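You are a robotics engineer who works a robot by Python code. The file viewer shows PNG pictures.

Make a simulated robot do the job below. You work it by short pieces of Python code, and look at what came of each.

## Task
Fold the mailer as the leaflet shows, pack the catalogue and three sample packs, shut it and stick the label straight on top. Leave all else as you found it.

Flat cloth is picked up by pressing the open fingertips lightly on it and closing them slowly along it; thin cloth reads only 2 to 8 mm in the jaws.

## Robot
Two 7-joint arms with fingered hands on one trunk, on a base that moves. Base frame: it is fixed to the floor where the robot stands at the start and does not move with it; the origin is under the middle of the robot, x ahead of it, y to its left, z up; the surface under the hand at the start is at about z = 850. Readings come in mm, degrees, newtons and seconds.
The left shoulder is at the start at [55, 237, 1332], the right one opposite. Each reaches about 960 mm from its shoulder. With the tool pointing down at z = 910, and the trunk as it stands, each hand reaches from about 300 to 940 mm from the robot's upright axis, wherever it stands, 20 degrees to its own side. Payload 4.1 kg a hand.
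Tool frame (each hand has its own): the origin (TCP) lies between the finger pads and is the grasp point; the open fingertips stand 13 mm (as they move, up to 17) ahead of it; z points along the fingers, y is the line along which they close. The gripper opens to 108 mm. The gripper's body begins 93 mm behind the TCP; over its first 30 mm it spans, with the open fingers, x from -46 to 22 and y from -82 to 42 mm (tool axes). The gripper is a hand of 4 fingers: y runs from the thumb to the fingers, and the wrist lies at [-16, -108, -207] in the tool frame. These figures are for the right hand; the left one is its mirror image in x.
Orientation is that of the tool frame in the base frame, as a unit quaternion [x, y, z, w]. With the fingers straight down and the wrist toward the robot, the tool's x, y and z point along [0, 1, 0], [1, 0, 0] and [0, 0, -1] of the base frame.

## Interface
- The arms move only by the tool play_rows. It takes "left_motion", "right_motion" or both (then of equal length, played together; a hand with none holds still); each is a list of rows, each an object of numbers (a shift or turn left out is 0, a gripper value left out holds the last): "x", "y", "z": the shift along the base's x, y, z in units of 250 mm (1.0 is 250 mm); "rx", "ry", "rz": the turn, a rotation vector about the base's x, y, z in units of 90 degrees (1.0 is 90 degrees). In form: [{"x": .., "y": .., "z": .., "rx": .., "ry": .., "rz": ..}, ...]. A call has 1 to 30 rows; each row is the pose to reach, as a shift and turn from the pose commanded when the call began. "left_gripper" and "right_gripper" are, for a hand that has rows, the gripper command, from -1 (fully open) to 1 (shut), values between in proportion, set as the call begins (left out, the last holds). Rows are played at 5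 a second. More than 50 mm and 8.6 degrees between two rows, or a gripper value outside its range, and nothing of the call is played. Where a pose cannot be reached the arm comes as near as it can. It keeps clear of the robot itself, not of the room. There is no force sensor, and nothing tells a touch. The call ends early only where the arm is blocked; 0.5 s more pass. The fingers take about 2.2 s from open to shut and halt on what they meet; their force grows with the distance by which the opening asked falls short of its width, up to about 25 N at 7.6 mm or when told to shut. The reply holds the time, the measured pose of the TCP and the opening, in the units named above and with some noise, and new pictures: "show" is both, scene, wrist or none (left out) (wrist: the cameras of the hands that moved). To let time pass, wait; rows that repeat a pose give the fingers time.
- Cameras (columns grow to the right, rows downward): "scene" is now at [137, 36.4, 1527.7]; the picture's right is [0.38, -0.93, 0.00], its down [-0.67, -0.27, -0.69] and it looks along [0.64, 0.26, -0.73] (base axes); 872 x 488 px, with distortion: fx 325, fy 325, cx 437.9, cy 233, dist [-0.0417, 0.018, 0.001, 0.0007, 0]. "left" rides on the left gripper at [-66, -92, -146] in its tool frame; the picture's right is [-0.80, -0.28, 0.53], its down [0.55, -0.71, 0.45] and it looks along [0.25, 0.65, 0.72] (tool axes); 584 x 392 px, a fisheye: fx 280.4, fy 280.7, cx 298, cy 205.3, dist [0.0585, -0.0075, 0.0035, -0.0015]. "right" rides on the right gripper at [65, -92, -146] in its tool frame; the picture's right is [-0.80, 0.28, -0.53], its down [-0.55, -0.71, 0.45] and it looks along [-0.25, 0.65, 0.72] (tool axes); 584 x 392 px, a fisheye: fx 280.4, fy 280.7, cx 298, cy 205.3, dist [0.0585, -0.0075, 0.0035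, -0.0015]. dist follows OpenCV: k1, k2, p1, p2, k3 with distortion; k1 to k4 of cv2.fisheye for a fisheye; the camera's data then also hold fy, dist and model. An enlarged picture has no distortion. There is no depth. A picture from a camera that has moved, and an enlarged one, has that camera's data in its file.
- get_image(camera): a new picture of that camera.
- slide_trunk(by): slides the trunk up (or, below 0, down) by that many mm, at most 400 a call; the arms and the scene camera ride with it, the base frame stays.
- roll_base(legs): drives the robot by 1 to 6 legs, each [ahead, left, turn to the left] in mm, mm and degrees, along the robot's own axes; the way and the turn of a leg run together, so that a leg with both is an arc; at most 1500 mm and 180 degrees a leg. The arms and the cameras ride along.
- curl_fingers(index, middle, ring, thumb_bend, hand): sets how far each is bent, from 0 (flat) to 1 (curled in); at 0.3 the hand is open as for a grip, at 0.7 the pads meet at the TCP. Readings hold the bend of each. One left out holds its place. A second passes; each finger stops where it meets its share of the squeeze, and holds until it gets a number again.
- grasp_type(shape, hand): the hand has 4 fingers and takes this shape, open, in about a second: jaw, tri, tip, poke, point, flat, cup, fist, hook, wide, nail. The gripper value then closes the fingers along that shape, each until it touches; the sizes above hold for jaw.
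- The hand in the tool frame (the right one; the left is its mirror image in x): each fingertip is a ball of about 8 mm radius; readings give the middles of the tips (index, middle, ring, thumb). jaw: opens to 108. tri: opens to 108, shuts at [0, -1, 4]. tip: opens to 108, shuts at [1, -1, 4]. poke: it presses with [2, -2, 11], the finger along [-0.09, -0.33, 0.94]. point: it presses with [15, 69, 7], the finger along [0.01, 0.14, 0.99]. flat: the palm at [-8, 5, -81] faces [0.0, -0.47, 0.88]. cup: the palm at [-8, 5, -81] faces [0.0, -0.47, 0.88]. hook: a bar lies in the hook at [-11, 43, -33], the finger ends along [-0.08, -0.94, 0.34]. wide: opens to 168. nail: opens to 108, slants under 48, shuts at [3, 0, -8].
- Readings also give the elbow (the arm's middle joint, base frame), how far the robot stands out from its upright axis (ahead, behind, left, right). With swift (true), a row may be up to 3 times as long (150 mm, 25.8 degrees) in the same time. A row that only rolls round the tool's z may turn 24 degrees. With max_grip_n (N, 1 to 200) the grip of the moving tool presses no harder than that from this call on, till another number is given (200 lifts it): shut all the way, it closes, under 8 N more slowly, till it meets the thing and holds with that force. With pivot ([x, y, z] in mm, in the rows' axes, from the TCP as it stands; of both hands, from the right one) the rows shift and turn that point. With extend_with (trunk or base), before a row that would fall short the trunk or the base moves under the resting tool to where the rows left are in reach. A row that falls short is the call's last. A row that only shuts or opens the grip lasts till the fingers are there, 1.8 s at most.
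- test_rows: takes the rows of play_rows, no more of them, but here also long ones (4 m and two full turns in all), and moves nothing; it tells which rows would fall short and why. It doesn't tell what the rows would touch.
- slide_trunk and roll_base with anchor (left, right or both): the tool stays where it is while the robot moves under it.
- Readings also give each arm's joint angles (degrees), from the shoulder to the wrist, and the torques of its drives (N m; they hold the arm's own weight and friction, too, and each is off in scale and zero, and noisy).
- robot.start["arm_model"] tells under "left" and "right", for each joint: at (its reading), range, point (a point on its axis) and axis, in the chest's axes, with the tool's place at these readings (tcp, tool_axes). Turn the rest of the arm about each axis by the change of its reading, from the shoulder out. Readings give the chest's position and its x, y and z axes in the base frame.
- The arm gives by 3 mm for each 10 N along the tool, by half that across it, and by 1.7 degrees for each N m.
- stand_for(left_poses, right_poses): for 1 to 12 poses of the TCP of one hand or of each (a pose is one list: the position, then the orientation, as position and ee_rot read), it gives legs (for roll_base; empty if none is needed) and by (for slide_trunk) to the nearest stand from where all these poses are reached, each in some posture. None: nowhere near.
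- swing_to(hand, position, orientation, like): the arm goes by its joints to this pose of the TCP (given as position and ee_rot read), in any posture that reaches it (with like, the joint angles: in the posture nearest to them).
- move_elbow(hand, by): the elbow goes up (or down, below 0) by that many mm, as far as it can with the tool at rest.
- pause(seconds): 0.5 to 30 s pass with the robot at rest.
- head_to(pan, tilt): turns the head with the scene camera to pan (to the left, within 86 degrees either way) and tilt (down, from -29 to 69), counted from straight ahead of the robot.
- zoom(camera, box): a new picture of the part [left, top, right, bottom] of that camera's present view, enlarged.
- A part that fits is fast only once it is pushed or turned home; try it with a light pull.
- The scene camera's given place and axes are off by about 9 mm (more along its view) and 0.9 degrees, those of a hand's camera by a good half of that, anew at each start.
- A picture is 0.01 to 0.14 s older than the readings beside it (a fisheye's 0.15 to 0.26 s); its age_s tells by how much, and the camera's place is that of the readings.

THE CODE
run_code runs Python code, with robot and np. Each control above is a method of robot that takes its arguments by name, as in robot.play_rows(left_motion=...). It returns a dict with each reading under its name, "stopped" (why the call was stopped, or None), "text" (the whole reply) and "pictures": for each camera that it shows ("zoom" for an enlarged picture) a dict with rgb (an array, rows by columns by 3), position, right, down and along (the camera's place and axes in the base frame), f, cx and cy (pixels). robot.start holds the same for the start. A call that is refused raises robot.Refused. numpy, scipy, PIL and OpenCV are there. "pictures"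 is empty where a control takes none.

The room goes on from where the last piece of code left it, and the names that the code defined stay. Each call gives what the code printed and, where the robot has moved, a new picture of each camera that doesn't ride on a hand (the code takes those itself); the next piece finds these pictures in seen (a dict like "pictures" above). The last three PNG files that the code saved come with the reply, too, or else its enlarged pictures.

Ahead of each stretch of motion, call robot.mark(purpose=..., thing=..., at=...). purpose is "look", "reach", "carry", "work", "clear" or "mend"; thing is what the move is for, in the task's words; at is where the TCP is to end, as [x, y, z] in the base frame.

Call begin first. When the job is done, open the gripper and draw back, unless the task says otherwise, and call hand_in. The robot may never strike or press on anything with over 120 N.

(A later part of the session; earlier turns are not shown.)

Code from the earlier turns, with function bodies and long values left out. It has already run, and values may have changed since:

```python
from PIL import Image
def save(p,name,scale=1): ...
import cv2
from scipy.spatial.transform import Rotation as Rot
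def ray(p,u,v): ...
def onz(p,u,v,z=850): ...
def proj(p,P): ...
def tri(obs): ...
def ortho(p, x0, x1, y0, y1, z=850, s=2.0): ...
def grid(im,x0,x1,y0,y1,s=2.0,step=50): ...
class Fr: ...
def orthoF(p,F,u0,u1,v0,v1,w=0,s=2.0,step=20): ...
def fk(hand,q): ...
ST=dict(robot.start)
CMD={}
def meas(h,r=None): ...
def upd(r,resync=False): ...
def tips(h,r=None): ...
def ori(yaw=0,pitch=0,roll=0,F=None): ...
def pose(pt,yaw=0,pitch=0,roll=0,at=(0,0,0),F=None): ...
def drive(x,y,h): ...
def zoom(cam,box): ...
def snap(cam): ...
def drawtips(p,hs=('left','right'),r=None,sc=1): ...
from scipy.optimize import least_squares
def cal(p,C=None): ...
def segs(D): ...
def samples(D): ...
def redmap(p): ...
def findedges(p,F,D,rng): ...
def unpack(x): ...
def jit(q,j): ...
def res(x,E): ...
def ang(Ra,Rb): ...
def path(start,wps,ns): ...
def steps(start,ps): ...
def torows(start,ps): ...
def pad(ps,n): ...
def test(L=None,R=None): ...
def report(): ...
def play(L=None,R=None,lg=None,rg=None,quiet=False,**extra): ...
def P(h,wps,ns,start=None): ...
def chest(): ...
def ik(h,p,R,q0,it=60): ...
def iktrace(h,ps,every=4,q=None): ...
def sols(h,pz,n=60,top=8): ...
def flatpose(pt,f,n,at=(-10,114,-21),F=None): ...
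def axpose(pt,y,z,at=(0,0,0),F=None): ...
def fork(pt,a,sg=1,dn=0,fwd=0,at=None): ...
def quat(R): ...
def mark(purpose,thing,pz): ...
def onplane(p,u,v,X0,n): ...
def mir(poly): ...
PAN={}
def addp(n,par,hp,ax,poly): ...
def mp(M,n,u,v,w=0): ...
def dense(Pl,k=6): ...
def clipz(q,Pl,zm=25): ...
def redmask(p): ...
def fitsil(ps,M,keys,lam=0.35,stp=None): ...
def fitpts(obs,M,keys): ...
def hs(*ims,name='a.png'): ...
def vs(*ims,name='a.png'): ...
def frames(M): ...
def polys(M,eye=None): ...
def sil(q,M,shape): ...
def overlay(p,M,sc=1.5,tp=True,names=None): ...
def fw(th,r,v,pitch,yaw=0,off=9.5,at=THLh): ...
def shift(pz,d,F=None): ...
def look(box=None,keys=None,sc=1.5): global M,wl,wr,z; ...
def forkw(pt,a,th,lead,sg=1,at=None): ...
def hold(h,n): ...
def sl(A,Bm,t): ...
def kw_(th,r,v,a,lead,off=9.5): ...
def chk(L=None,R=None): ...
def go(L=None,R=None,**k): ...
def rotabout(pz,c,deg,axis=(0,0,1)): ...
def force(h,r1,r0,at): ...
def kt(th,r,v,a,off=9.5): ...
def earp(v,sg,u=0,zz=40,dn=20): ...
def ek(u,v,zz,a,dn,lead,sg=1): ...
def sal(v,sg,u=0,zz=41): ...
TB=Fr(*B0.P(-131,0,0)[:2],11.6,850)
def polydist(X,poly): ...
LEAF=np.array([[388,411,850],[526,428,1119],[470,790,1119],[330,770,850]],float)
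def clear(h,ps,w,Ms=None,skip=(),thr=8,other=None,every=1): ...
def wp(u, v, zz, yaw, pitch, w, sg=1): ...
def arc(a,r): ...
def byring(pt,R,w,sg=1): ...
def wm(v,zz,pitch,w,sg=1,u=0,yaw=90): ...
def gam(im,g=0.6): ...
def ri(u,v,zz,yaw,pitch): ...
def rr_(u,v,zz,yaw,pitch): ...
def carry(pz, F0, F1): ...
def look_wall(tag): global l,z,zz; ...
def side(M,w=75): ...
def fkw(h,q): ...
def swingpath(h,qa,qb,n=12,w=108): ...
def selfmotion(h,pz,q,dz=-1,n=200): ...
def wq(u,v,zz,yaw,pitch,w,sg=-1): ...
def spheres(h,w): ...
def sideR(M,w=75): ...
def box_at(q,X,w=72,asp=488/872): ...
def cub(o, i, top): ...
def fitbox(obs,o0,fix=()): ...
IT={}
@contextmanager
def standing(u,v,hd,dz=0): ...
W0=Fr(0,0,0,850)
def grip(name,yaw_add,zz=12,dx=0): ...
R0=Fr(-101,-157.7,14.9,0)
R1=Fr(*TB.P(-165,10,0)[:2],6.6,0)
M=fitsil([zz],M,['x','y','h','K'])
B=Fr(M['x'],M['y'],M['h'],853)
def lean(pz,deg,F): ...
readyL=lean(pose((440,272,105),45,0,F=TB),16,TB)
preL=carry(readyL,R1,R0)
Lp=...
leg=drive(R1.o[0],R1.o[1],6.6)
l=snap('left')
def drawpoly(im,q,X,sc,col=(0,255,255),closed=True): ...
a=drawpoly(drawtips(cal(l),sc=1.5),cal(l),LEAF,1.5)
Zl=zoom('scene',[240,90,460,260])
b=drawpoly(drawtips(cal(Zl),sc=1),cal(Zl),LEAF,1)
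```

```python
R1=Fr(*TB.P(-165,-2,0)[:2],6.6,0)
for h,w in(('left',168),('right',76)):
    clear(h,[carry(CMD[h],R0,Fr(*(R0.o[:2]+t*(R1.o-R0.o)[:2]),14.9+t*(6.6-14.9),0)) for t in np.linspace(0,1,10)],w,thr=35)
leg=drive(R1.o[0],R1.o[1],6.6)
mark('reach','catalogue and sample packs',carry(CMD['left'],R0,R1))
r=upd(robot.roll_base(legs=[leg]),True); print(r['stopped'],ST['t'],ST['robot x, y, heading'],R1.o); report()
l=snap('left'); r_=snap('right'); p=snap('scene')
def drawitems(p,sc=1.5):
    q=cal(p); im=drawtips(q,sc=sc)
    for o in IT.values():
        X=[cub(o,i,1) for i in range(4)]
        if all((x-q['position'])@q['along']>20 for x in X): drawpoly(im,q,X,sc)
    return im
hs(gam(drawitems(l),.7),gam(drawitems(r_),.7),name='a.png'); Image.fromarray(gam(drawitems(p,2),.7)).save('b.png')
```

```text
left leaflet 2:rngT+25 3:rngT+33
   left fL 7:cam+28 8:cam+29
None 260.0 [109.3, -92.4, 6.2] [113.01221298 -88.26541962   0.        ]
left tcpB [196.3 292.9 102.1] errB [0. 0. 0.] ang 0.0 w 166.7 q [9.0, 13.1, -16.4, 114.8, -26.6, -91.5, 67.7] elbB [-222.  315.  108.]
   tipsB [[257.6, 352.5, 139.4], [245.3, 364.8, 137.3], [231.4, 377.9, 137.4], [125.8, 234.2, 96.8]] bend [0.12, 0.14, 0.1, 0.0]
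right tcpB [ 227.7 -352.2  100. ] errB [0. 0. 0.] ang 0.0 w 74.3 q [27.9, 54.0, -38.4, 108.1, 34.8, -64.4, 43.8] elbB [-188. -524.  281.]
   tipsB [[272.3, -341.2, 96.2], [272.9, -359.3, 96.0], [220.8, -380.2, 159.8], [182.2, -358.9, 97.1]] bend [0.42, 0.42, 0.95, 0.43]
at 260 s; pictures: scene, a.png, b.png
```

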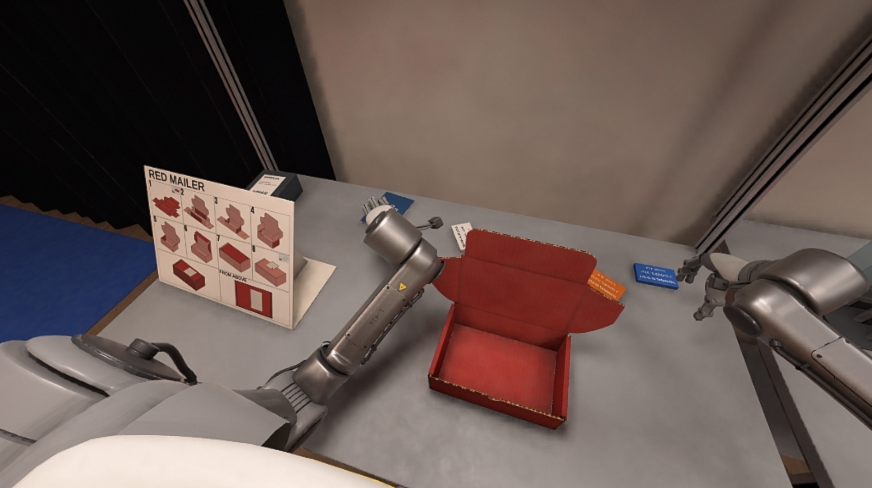

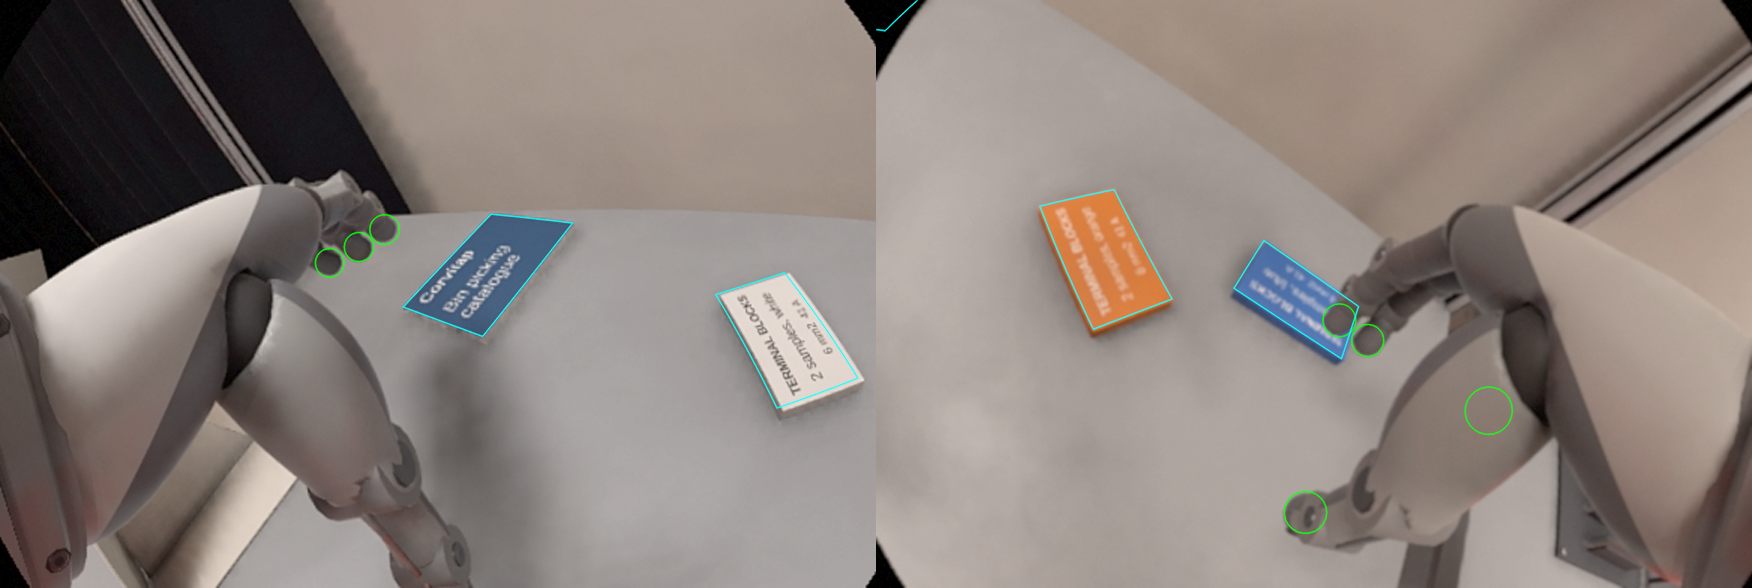

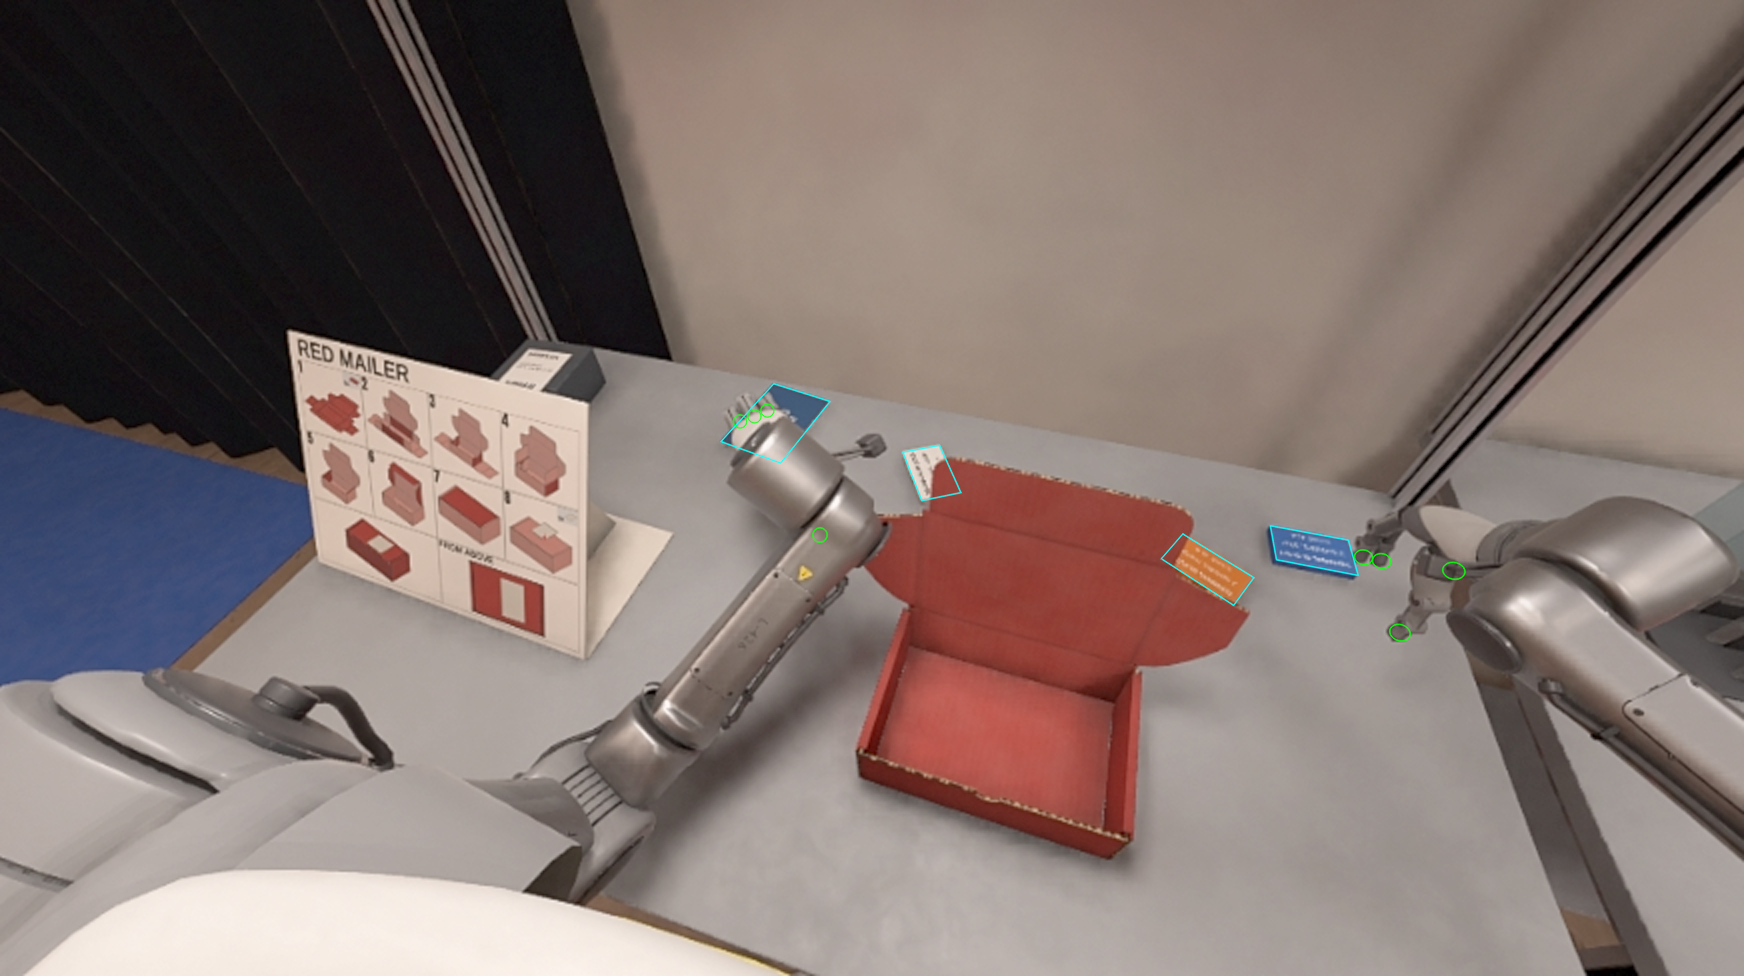

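```python
def grip(name,yaw_add,zz=12,dx=0,pitch=0):
    o=IT[name]; return pose((o[0],o[1],zz),o[2]+yaw_add,pitch,at=(dx,0,0),F=W0)
def armclear(h,ps,thr=30,every=2):
    q=ST[h+'_joint angles']; out=[]
    T=frames(M); e1=LEAF[3]-LEAF[0];e1/=np.linalg.norm(e1);e2=LEAF[1]-LEAF[0];e2-=e1*(e1@e2);e2/=np.linalg.norm(e2);E_=np.array([e1,e2,np.cross(e1,e2)]).T
    for i,(p,R) in enumerate(ps):
        q,e,pts=ik(h,p,R,q)
        if i%every and i<len(ps)-1: continue
        X=np.vstack([np.linspace(pts[2],pts[3],8),np.linspace(pts[3],pts[4],3),np.linspace(pts[4],pts[5],8),pts[6:7]]); D={}
        for n in('lid','tuck','fL','fR','K','F','oL','oR'): D[n]=polydist((X-T[n][1])@T[n][0],PAN[n][3]).min()-52
        D['leaflet']=polydist((X-LEAF[0])@E_,(LEAF-LEAF[0])@E_).min()-52
        out+=[f'{i}:{n}{int(d):+d}' for n,d in D.items() if d<thr]
    print('  arm',h,' '.join(out),q.round(0),round(e,3))
Lp=P('left',[lean(grip('cat',72,75,7),6,TB),grip('cat',90,36,7,1.2)],[5,4])
Rp=P('right',[grip('blue',-90,36,-1,1.2)],[6])
clear('left',Lp,140,thr=25); armclear('left',Lp); armclear('right',Rp)
mark('reach','catalogue and blue sample pack',Lp[-1])
r1=go(Lp,pad(Rp,len(Lp)),lg=1-2*124/168)
l=snap('left'); r_=snap('right')
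hs(gam(drawitems(l),.7),gam(drawitems(r_),.7),name='a.png')
for h in('left','right'): print(h,(tips(h)-[0,0,850]).round(1))
```

```text
arm left  [ 51.  16.  -7.  33. -17. -83.  93.] 0.0
  arm right  [ 41.  39. -45.  74.  36. -51.  34.] 0.0
left 9 [58.7  5.7]
right 9 [29.4  0.3]
every row is in reach
Traceback (most recent call last):
  File "code127", line 18, in <module>
    r1=go(Lp,pad(Rp,len(Lp)),lg=1-2*124/168)
  File "code31", line 11, in go
    assert chk(L,R); return play(L,R,**k)
                            ~~~~^^^^^^^^^
  File "code12", line 34, in play
    s=steps(CMD[h],PS[h]); assert s[0]<49.9 and s[1]<8.55,(h,s)
                                  ^^^^^^^^^^^^^^^^^^^^^^^
AssertionError: ('left', (np.float64(58.72958985697998), np.float64(5.700561282066928)))
at 260 s; pictures: scene
```

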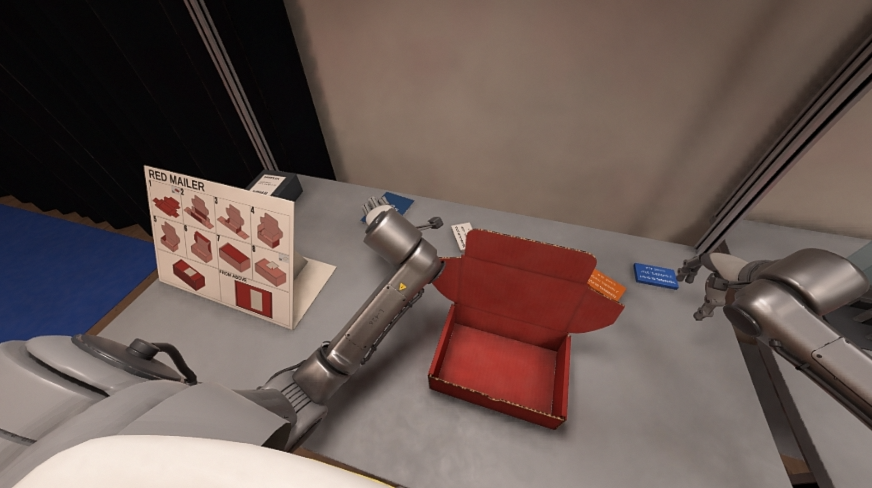

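```python
def PA(h,wps,v=36,a=6.8,start=None,mins=None):
    s=start or CMD[h]; seq=[s]+list(wps)
    need=np.array([max(np.linalg.norm(b[0]-a_[0])/v,ang(a_[1],b[1])/a) for a_,b in zip(seq,seq[1:])]); k=1.0
    while True:
        ns=[max(int(np.ceil(n*k-0.15)),(mins[i] if mins else 1)) for i,n in enumerate(need)]
        ps=P(h,wps,ns,start=s); st=steps(s,ps)
        if st[0]<49 and st[1]<8.45: return ps
        k*=1.05
o=IT['cat']
mid=lean(pose((o[0]-45,o[1]-28,78),o[2]+76,0,at=(7,0,0),F=W0),6,TB)
Lp=PA('left',[mid,grip('cat',90,36,7,1.2)],mins=[1,3])
Rp=P('right',[grip('blue',-90,36,-1,1.2)],[len(Lp)])
clear('left',Lp,140,thr=25); armclear('left',Lp)
r1=go(Lp,Rp,lg=1-2*124/168)
l=snap('left'); r_=snap('right')
hs(gam(drawitems(l),.7),gam(drawitems(r_),.7),name='a.png')
for h in('left','right'): print(h,(tips(h)-[0,0,850]).round(1))
```

```text
arm left  [ 51.  16.  -6.  33. -18. -83.  93.] 0.0
left 8 [39.6  5.8]
right 8 [22.3  0.2]
every row is in reach
t 262.5
left tcpB [383.4 409.2  30.7] errB [ 3.4  0.8 -2.3] ang 0.2 w 123.1 q [49.4, 15.5, -4.7, 36.2, -18.6, -84.4, 92.3] elbB [ 11. 280. 262.]
   tipsB [[401.0, 476.7, 32.0], [382.9, 479.4, 32.1], [367.0, 482.4, 36.2], [365.3, 341.7, 32.1]] bend [0.26, 0.27, 0.26, 0.07]
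right tcpB [ 349.7 -337.1   32.7] errB [ 0.8 -0.2 -0.3] ang 0.3 w 74.3 q [39.9, 39.1, -43.9, 76.1, 34.6, -51.9, 34.1] elbB [-101. -441.  261.]
   tipsB [[394.4, -326.0, 30.2], [395.1, -344.1, 30.0], [341.2, -365.0, 92.4], [304.4, -343.9, 28.5]] bend [0.42, 0.42, 0.95, 0.43]
left [[823.  505.7  35. ]
 [804.7 505.2  35.1]
 [788.5 505.3  39.2]
 [811.6 366.5  35.1]]
right [[ 957.8 -285.6   33.2]
 [ 961.6 -303.3   33. ]
 [ 912.3 -333.4   95.4]
 [ 872.3 -319.1   31.5]]
at 263 s; pictures: scene, a.png
```

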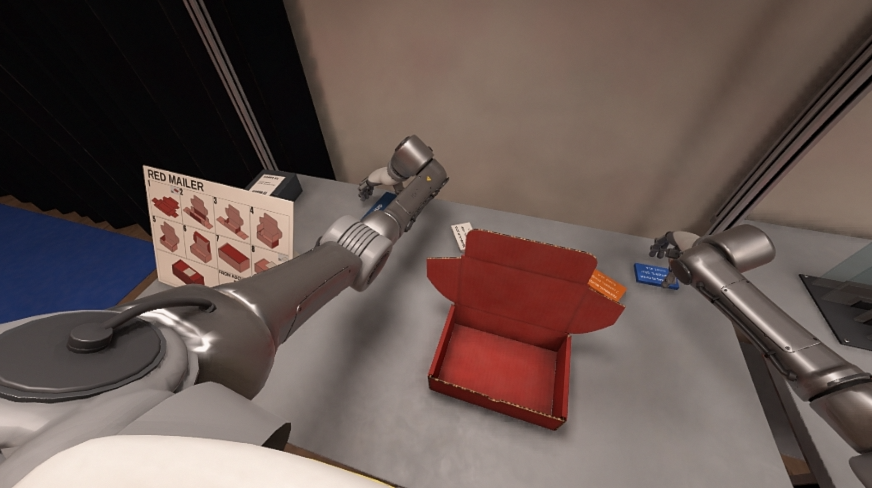

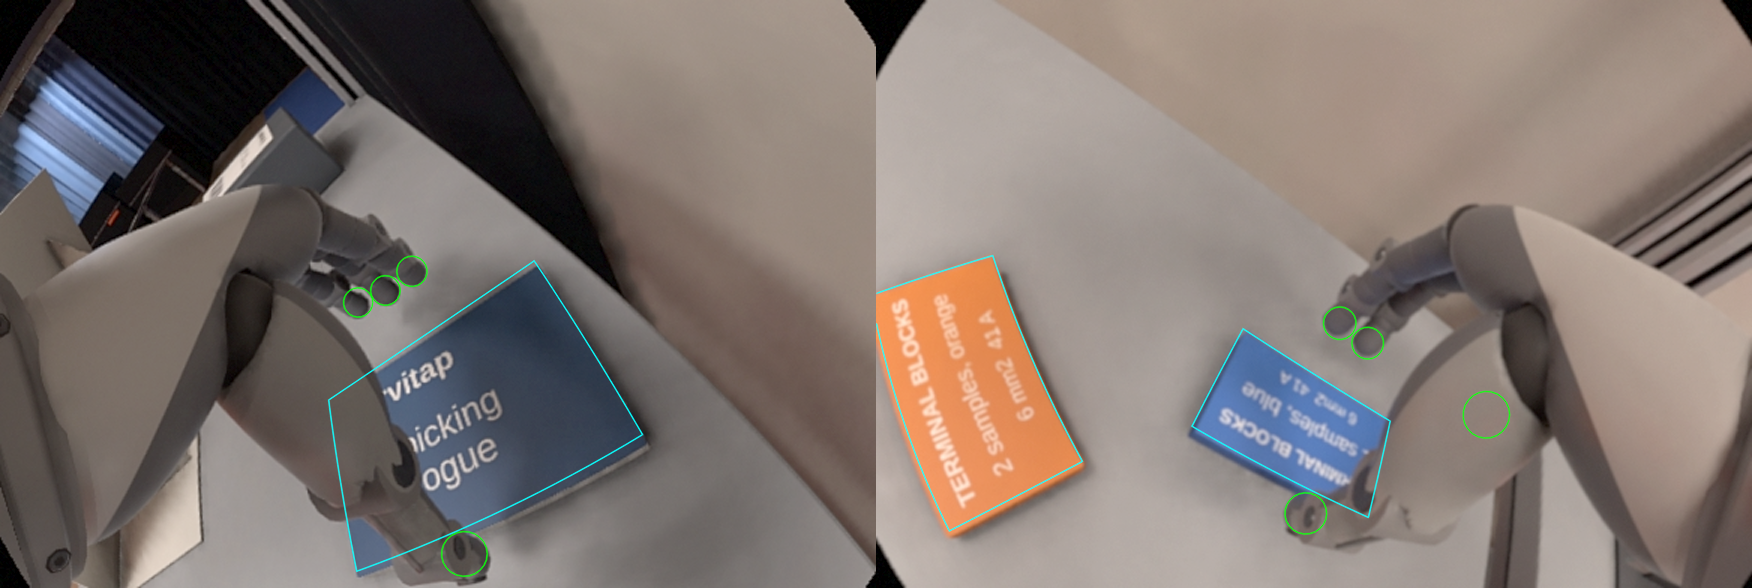

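```python
l=snap('left'); Lab1=zoom('left',[120,55,250,150]); 
c=zoom('left',[230,150,460,380]); 
pq=cal(snap('scene')); Lab2=zoom('scene',[240,160,312,210])
hs(gam(drawitems(c,1.3),.7),gam(Lab1['rgb'],.6),name='a.png'); Image.fromarray(gam(Lab2['rgb'],.6)).resize((1308,732),Image.LANCZOS).save('b.png')
```

```text
at 263 s; pictures: a.png, b.png
```

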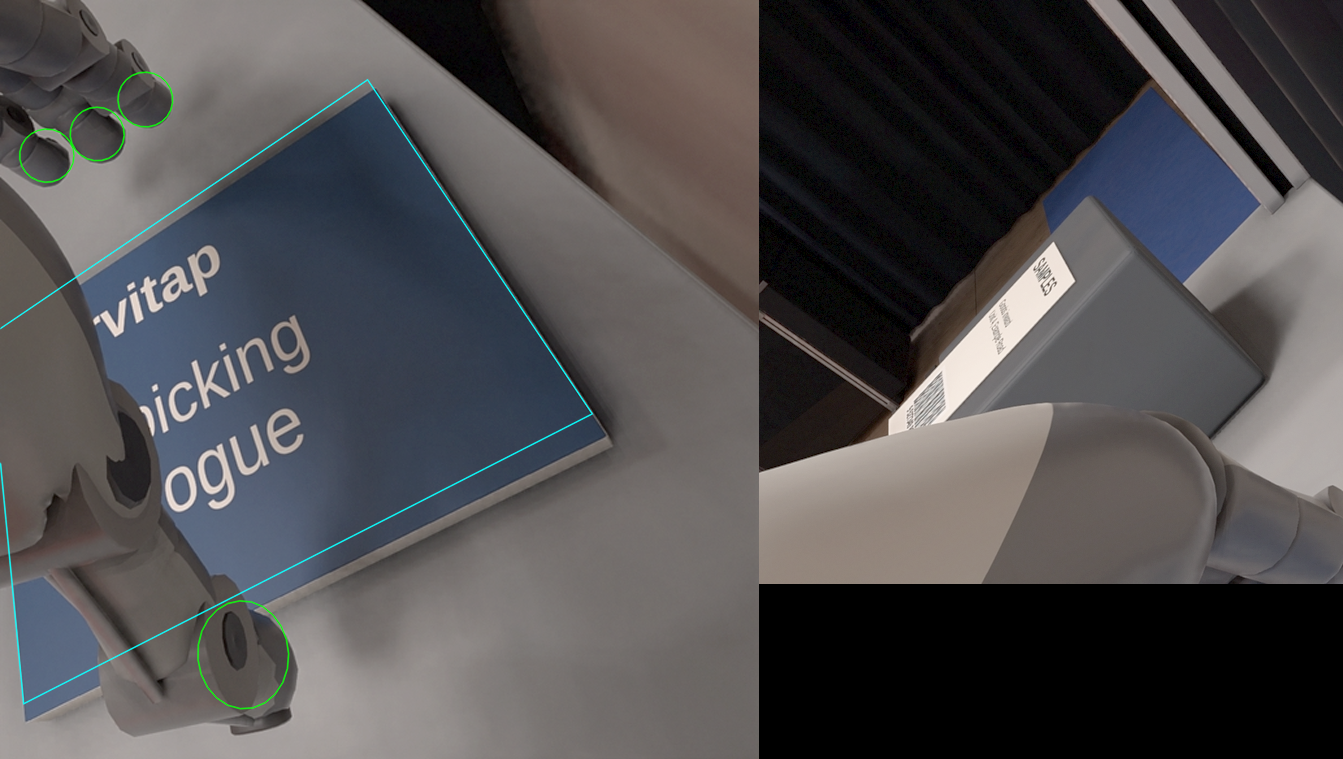

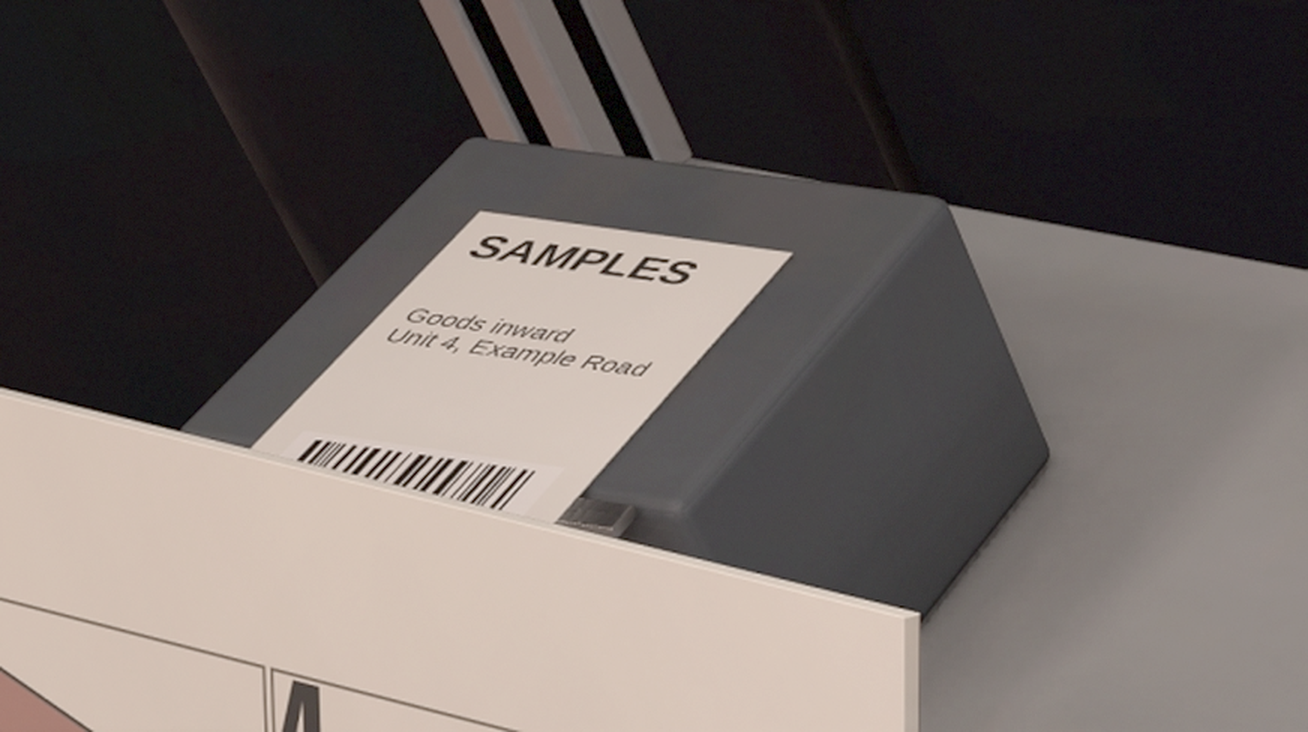

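```python
IT['cat'][1]-=2
Tl=grip('cat',90,12,7,1.2); Tl=(Tl[0]-[3,0,0],Tl[1]); Tr=grip('blue',-90,12.3,-1,0.5)
mark('reach','catalogue and blue sample pack',Tl)
r1=go(P('left',[Tl],[3]),P('right',[Tr],[3]))
for h in('left','right'): print(h,(tips(h)-[0,0,850]).round(1).tolist())
r1=go(hold('left',4),hold('right',4),lg=1,rg=1,max_grip_n=14)
for h in('left','right'): print(h,(tips(h)-[0,0,850]).round(1).tolist())
l=snap('left'); r_=snap('right')
hs(gam(drawitems(l),.7),gam(drawitems(r_),.7),name='a.png')
```

```text
left 3 [10.2  0. ]
right 3 [9.9 0.3]
every row is in reach
t 264.3
left tcpB [377.  405.8  11.2] errB [ 0.3 -1.2  2.2] ang 0.2 w 123.1 q [48.7, 14.8, -5.3, 34.2, -18.8, -82.2, 94.0] elbB [  7. 274. 258.]
   tipsB [[394.6, 473.3, 12.5], [376.5, 475.9, 12.6], [360.6, 478.9, 16.6], [358.9, 338.2, 12.6]] bend [0.26, 0.26, 0.26, 0.07]
right tcpB [ 348.7 -339.3    9.1] errB [-0.2 -2.3 -0.2] ang 0.5 w 74.0 q [39.6, 37.4, -44.6, 72.6, 34.2, -49.7, 33.2] elbB [ -96. -432.  254.]
   tipsB [[393.4, -328.3, 6.0], [394.0, -346.4, 5.9], [340.9, -366.9, 69.0], [303.3, -346.0, 5.5]] bend [0.42, 0.42, 0.95, 0.43]
left [[817.3, 501.2, 15.5], [799.0, 500.7, 15.6], [782.8, 500.8, 19.6], [805.9, 362.0, 15.6]]
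right [[957.2, -288.0, 9.0], [961.0, -305.7, 8.9], [912.3, -335.3, 72.0], [871.6, -321.3, 8.5]]
left 4 [0. 0.]
right 4 [0. 0.]
every row is in reach
t 266.8
left tcpB [377.  406.9  12.2] errB [ 0.3 -0.1  3.2] ang 0.2 w 102.0 q [48.9, 14.8, -5.3, 33.9, -18.8, -82.1, 94.1] elbB [  7. 273. 257.]
   tipsB [[394.3, 463.4, 9.0], [376.3, 465.5, 9.8], [358.9, 464.1, 14.2], [361.5, 349.8, 9.1]] bend [0.32, 0.33, 0.36, 0.33]
right tcpB [ 348.9 -339.1    9.4] errB [ 0.1 -2.2  0.1] ang 0.2 w 48.8 q [39.8, 37.3, -44.7, 72.3, 34.5, -49.9, 32.9] elbB [ -98. -430.  254.]
   tipsB [[378.2, -329.0, 5.7], [380.6, -346.5, 5.9], [344.4, -365.8, 81.2], [313.1, -344.5, 5.7]] bend [0.53, 0.53, 1.0, 0.53]
left [[818.7, 491.5, 12.0], [800.6, 490.3, 12.8], [783.8, 485.9, 17.2], [806.4, 373.8, 12.1]]
right [[942.4, -291.4, 8.7], [947.8, -308.2, 8.9], [915.5, -333.5, 84.2], [881.0, -318.2, 8.7]]
at 267 s; pictures: scene, a.png
```

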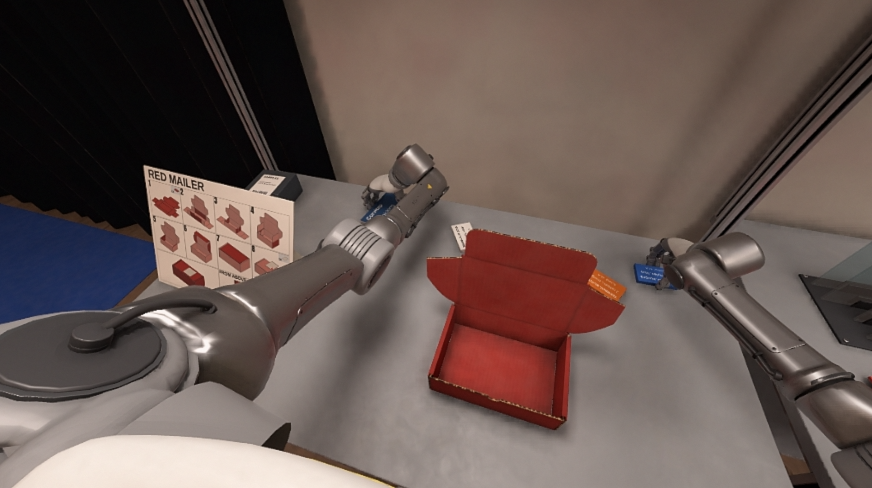

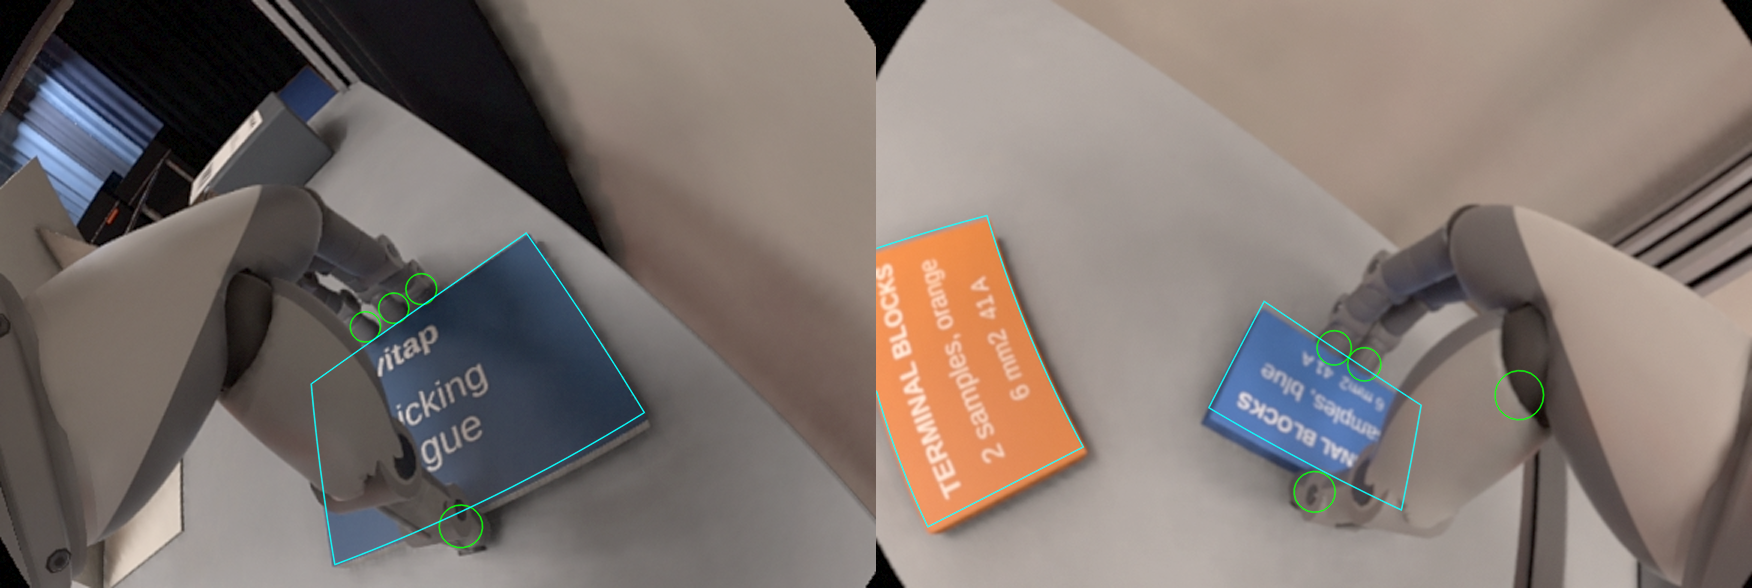

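```python
Tl=grip('cat',90,5,7,1.2); Tl=(Tl[0]-[3,0,0],Tl[1])
mark('mend','catalogue',Tl)
r1=go(hold('left',1)+P('left',[Tl],[2]),None,lg=1-2*112/168)
print((tips('left')-[0,0,850]).round(1).tolist())
r1=go(hold('left',3),None,lg=1,max_grip_n=16)
print((tips('left')-[0,0,850]).round(1).tolist())
c=zoom('left',[230,150,460,380]); hs(gam(drawitems(c,1.3),.7),name='a.png')
```

```text
left 3 [3.6 0. ]
every row is in reach
t 269.1
left tcpB [378.4 406.9   6.8] errB [ 1.7 -0.1  4.8] ang 0.4 w 111.2 q [49.3, 14.8, -5.8, 31.9, -18.7, -80.8, 94.8] elbB [  8. 271. 259.]
   tipsB [[395.4, 466.6, 4.7], [377.8, 471.8, 5.5], [361.2, 474.1, 9.2], [362.2, 344.9, 4.5]] bend [0.3, 0.29, 0.29, 0.33]
right tcpB [ 348.7 -339.2    9.3] errB [-0.2 -2.2  0. ] ang 0.3 w 48.7 q [39.8, 37.3, -44.7, 72.3, 34.4, -49.8, 33.0] elbB [ -98. -430.  255.]
   tipsB [[378.9, -328.7, 6.5], [380.4, -346.5, 5.9], [344.1, -365.7, 81.1], [312.9, -344.6, 5.5]] bend [0.53, 0.53, 1.0, 0.53]
[[819.2, 494.8, 7.7], [801.0, 496.8, 8.5], [784.2, 496.1, 12.2], [808.0, 369.1, 7.5]]
left 3 [0. 0.]
every row is in reach
t 270.2
left tcpB [379.3 407.9   6.3] errB [2.6 0.9 4.3] ang 0.5 w 103.6 q [49.4, 14.8, -5.9, 31.7, -18.8, -80.7, 94.8] elbB [  8. 271. 259.]
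   tipsB [[396.3, 467.7, 4.3], [378.5, 472.2, 4.8], [360.0, 467.0, 7.1], [363.1, 345.9, 3.9]] bend [0.31, 0.29, 0.35, 0.33]
right tcpB [ 348.8 -339.1    9.4] errB [-0.  -2.1  0.1] ang 0.2 w 48.7 q [39.8, 37.3, -44.7, 72.2, 34.6, -49.8, 32.9] elbB [ -98. -431.  255.]
   tipsB [[378.7, -328.6, 5.9], [380.5, -346.4, 5.9], [344.3, -365.7, 81.2], [313.0, -344.5, 5.7]] bend [0.53, 0.53, 1.0, 0.53]
[[819.9, 496.0, 7.3], [801.6, 497.3, 7.8], [784.3, 488.9, 10.1], [808.7, 370.3, 6.9]]
at 270 s; pictures: scene, a.png
```

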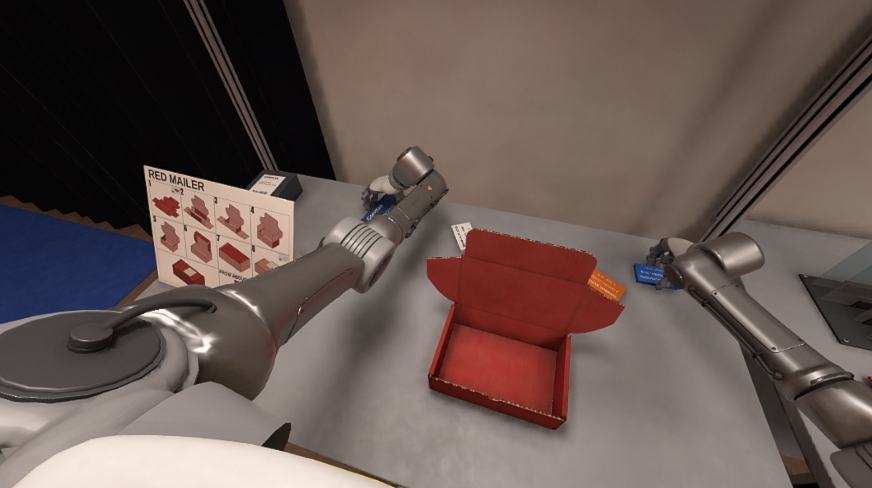

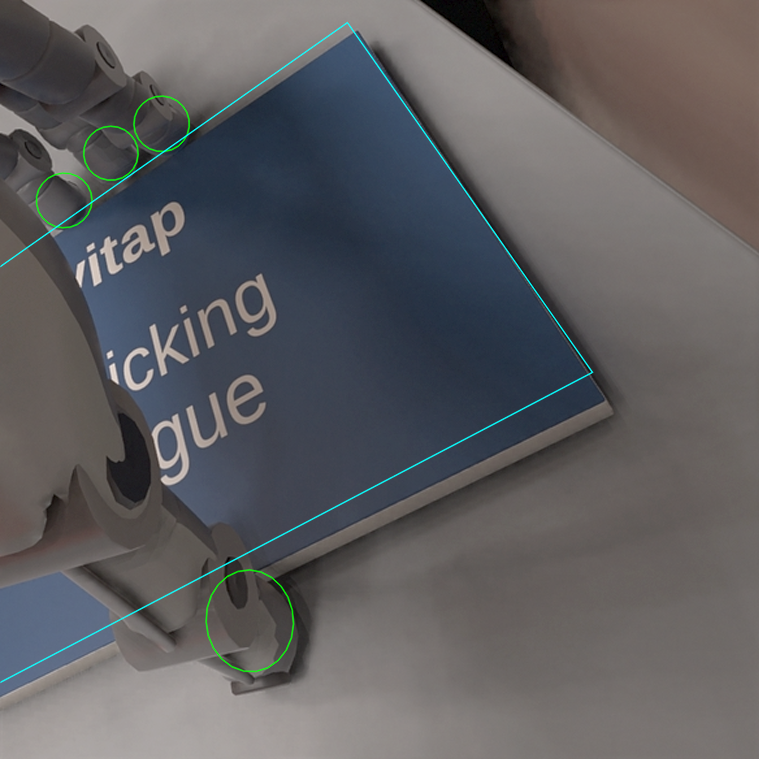

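```python
Tl=(CMD['left'][0]+[0,0,4.],CMD['left'][1])
r1=go([Tl]*4,None)
print((tips('left')-[0,0,850]).round(1).tolist())
c=zoom('left',[230,150,460,380]); hs(gam(drawitems(c,1.3),.7),name='a.png')
```

```text
left 4 [4. 0.]
every row is in reach
t 271.5
left tcpB [378.2 407.7   8.6] errB [1.6 0.7 2.6] ang 0.2 w 101.1 q [49.5, 14.8, -5.6, 32.1, -18.6, -81.1, 94.5] elbB [ 13. 272. 259.]
   tipsB [[395.1, 463.5, 5.1], [376.1, 466.9, 6.8], [358.0, 468.9, 10.1], [363.4, 351.6, 5.6]] bend [0.32, 0.32, 0.33, 0.35]
right tcpB [ 348.9 -339.1    9.5] errB [ 0.1 -2.2  0.2] ang 0.3 w 48.8 q [39.8, 37.3, -44.7, 72.3, 34.6, -49.9, 32.9] elbB [ -98. -431.  255.]
   tipsB [[378.8, -328.6, 5.9], [380.6, -346.5, 5.9], [344.6, -365.8, 81.3], [313.1, -344.5, 5.9]] bend [0.53, 0.53, 1.0, 0.52]
[[819.5, 491.7, 8.1], [800.2, 491.7, 9.8], [782.0, 490.5, 13.1], [808.0, 375.9, 8.6]]
at 271 s; pictures: scene, a.png
```

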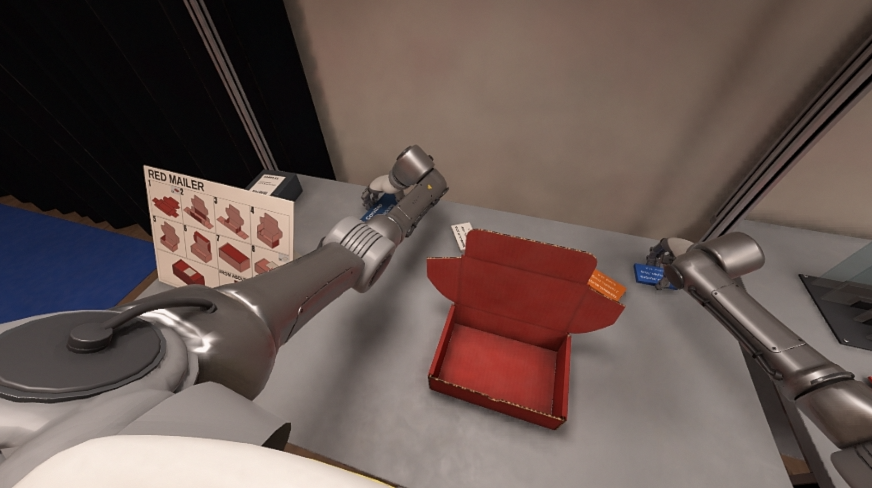

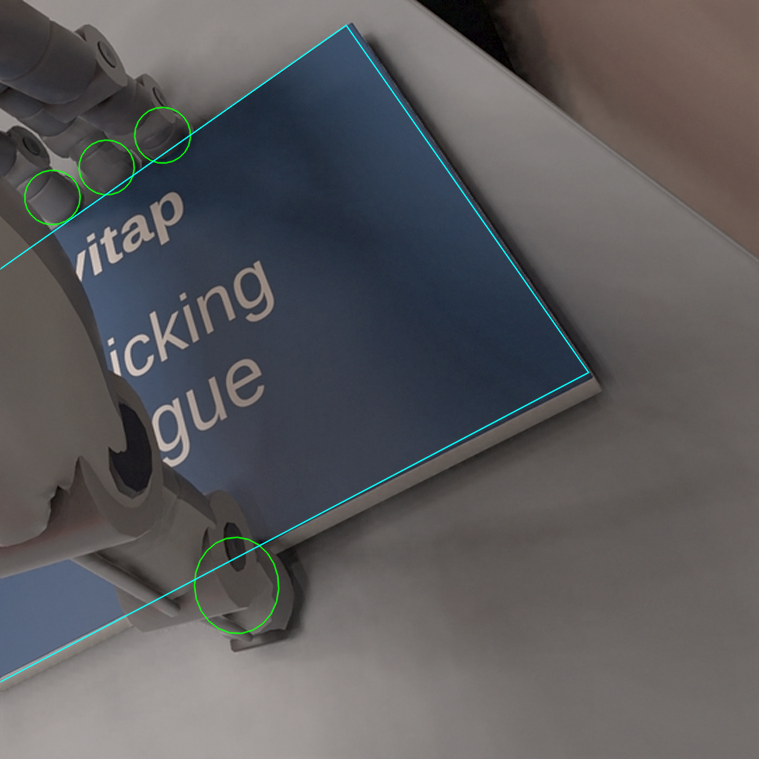

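```python
upL=(CMD['left'][0]+[-4,0,28.],CMD['left'][1]); upR=(CMD['right'][0]+[-4,0,28.],CMD['right'][1])
G0={h:meas(h) for h in('left','right')}
mark('carry','catalogue and blue sample pack',upL)
r1=go(P('left',[upL],[4]),P('right',[upR],[4]))
c=zoom('left',[230,150,460,380]); d=zoom('right',[180,160,360,340])
hs(gam(drawtips(cal(c),sc=1.3),.7),gam(drawtips(cal(d),sc=1.3),.7),name='a.png')
```

```text
left 4 [8.7 0. ]
right 4 [8.7 0. ]
every row is in reach
t 273.5
left tcpB [373.3 408.6  34.4] errB [0.6 0.9 0.4] ang 0.2 w 99.4 q [46.9, 15.2, -3.7, 41.8, -19.6, -87.2, 90.9] elbB [  1. 279. 243.]
   tipsB [[390.2, 465.8, 31.2], [372.9, 469.3, 29.8], [354.6, 465.1, 34.7], [358.7, 353.8, 30.7]] bend [0.32, 0.32, 0.37, 0.36]
right tcpB [ 344.8 -335.7   39.4] errB [-0.2  0.5  2.1] ang 0.3 w 48.8 q [39.7, 39.5, -43.4, 77.9, 34.8, -53.8, 34.2] elbB [-103. -447.  262.]
   tipsB [[374.4, -324.7, 35.4], [376.5, -343.1, 36.0], [340.1, -362.3, 111.2], [308.9, -341.2, 35.6]] bend [0.53, 0.53, 1.0, 0.53]
at 274 s; pictures: scene, a.png
```

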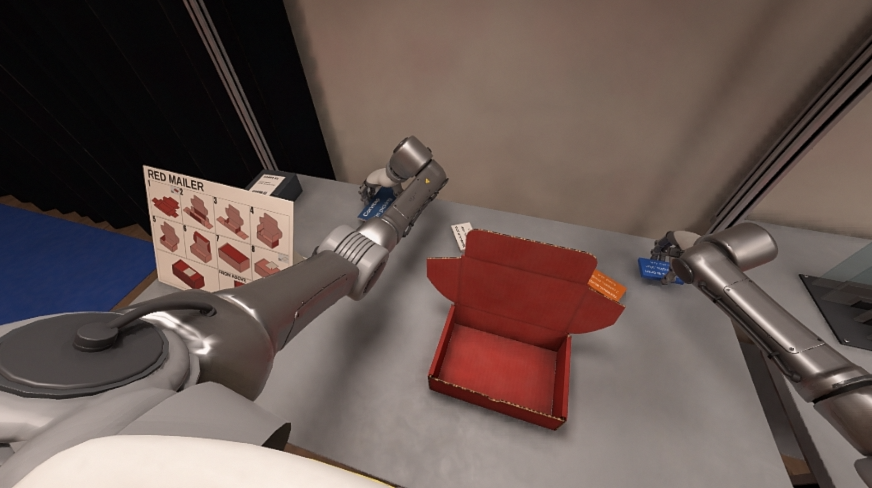

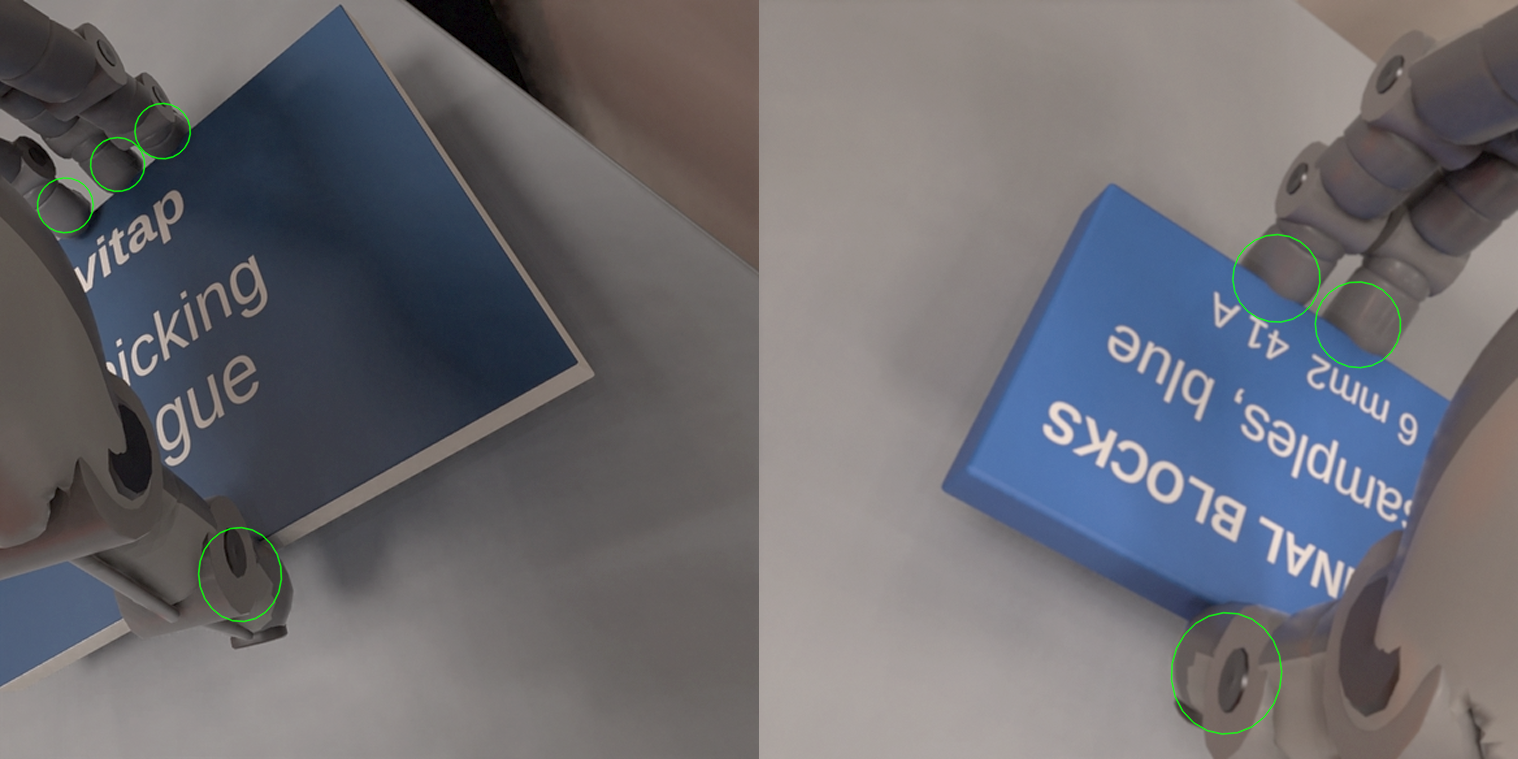

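```python
c2=zoom('left',[200,140,470,392]); 
hs(gam(drawtips(cal(c2),sc=1.5),.7),name='a.png')
def inhand(h,obs,dims,x0):
    p0,R0=meas(h)
    def corner(x,i,top):
        s=[(1,1),(1,-1),(-1,-1),(-1,1)][i]; R=Rot.from_rotvec(np.radians(x[3:])).as_matrix()
        return p0+R0@(x[:3]+R@np.array([s[0]*dims[0]/2,s[1]*dims[1]/2,-dims[2]/2 if top else dims[2]/2]))
    def f(x):
        r=[]
        for p,sc,i,top,px in obs:
            q=cal(p); X=corner(x,i,top); r+=list((proj(q,X)[0]-((np.array(px)+.5)/sc-.5))*np.linalg.norm(X-q['position'])/q['f'])
        return np.r_[r,(x-x0)*[.05,.3,.5,.3,.02,.05]]
    s=least_squares(f,np.array(x0,float)); print(s.x.round(1),s.fun.round(1)); return s.x
xc=inhand('left',[(c,1.3,3,1,(341,5)),(c,1.3,2,1,(579,362)),(c,1.3,2,0,(595,374))],(148,105,8),[7,0,7,0,0,0])
pq=cal(snap('scene')); zz=zoom('scene',box_at(pq,mp(M,'base',10,0,110),400))
M=fitsil([zz],M,['x','y','h','K','F','lid']); Image.fromarray(gam(overlay(zz,M,1.5),.7)).save('b.png')
```

```text
[ 4.4 -0.2  7.1  1.2 -5.1  0.8] [-0.  -0.1  0.4  0.1 -0.3 -0.1 -0.1 -0.1  0.1  0.4 -0.1  0. ]
{'x': 512.4, 'y': -34.7, 'h': 10.3, 'K': 85.4, 'F': 92.8, 'lid': 1.1} 0.0148
at 274 s; pictures: a.png, b.png
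```

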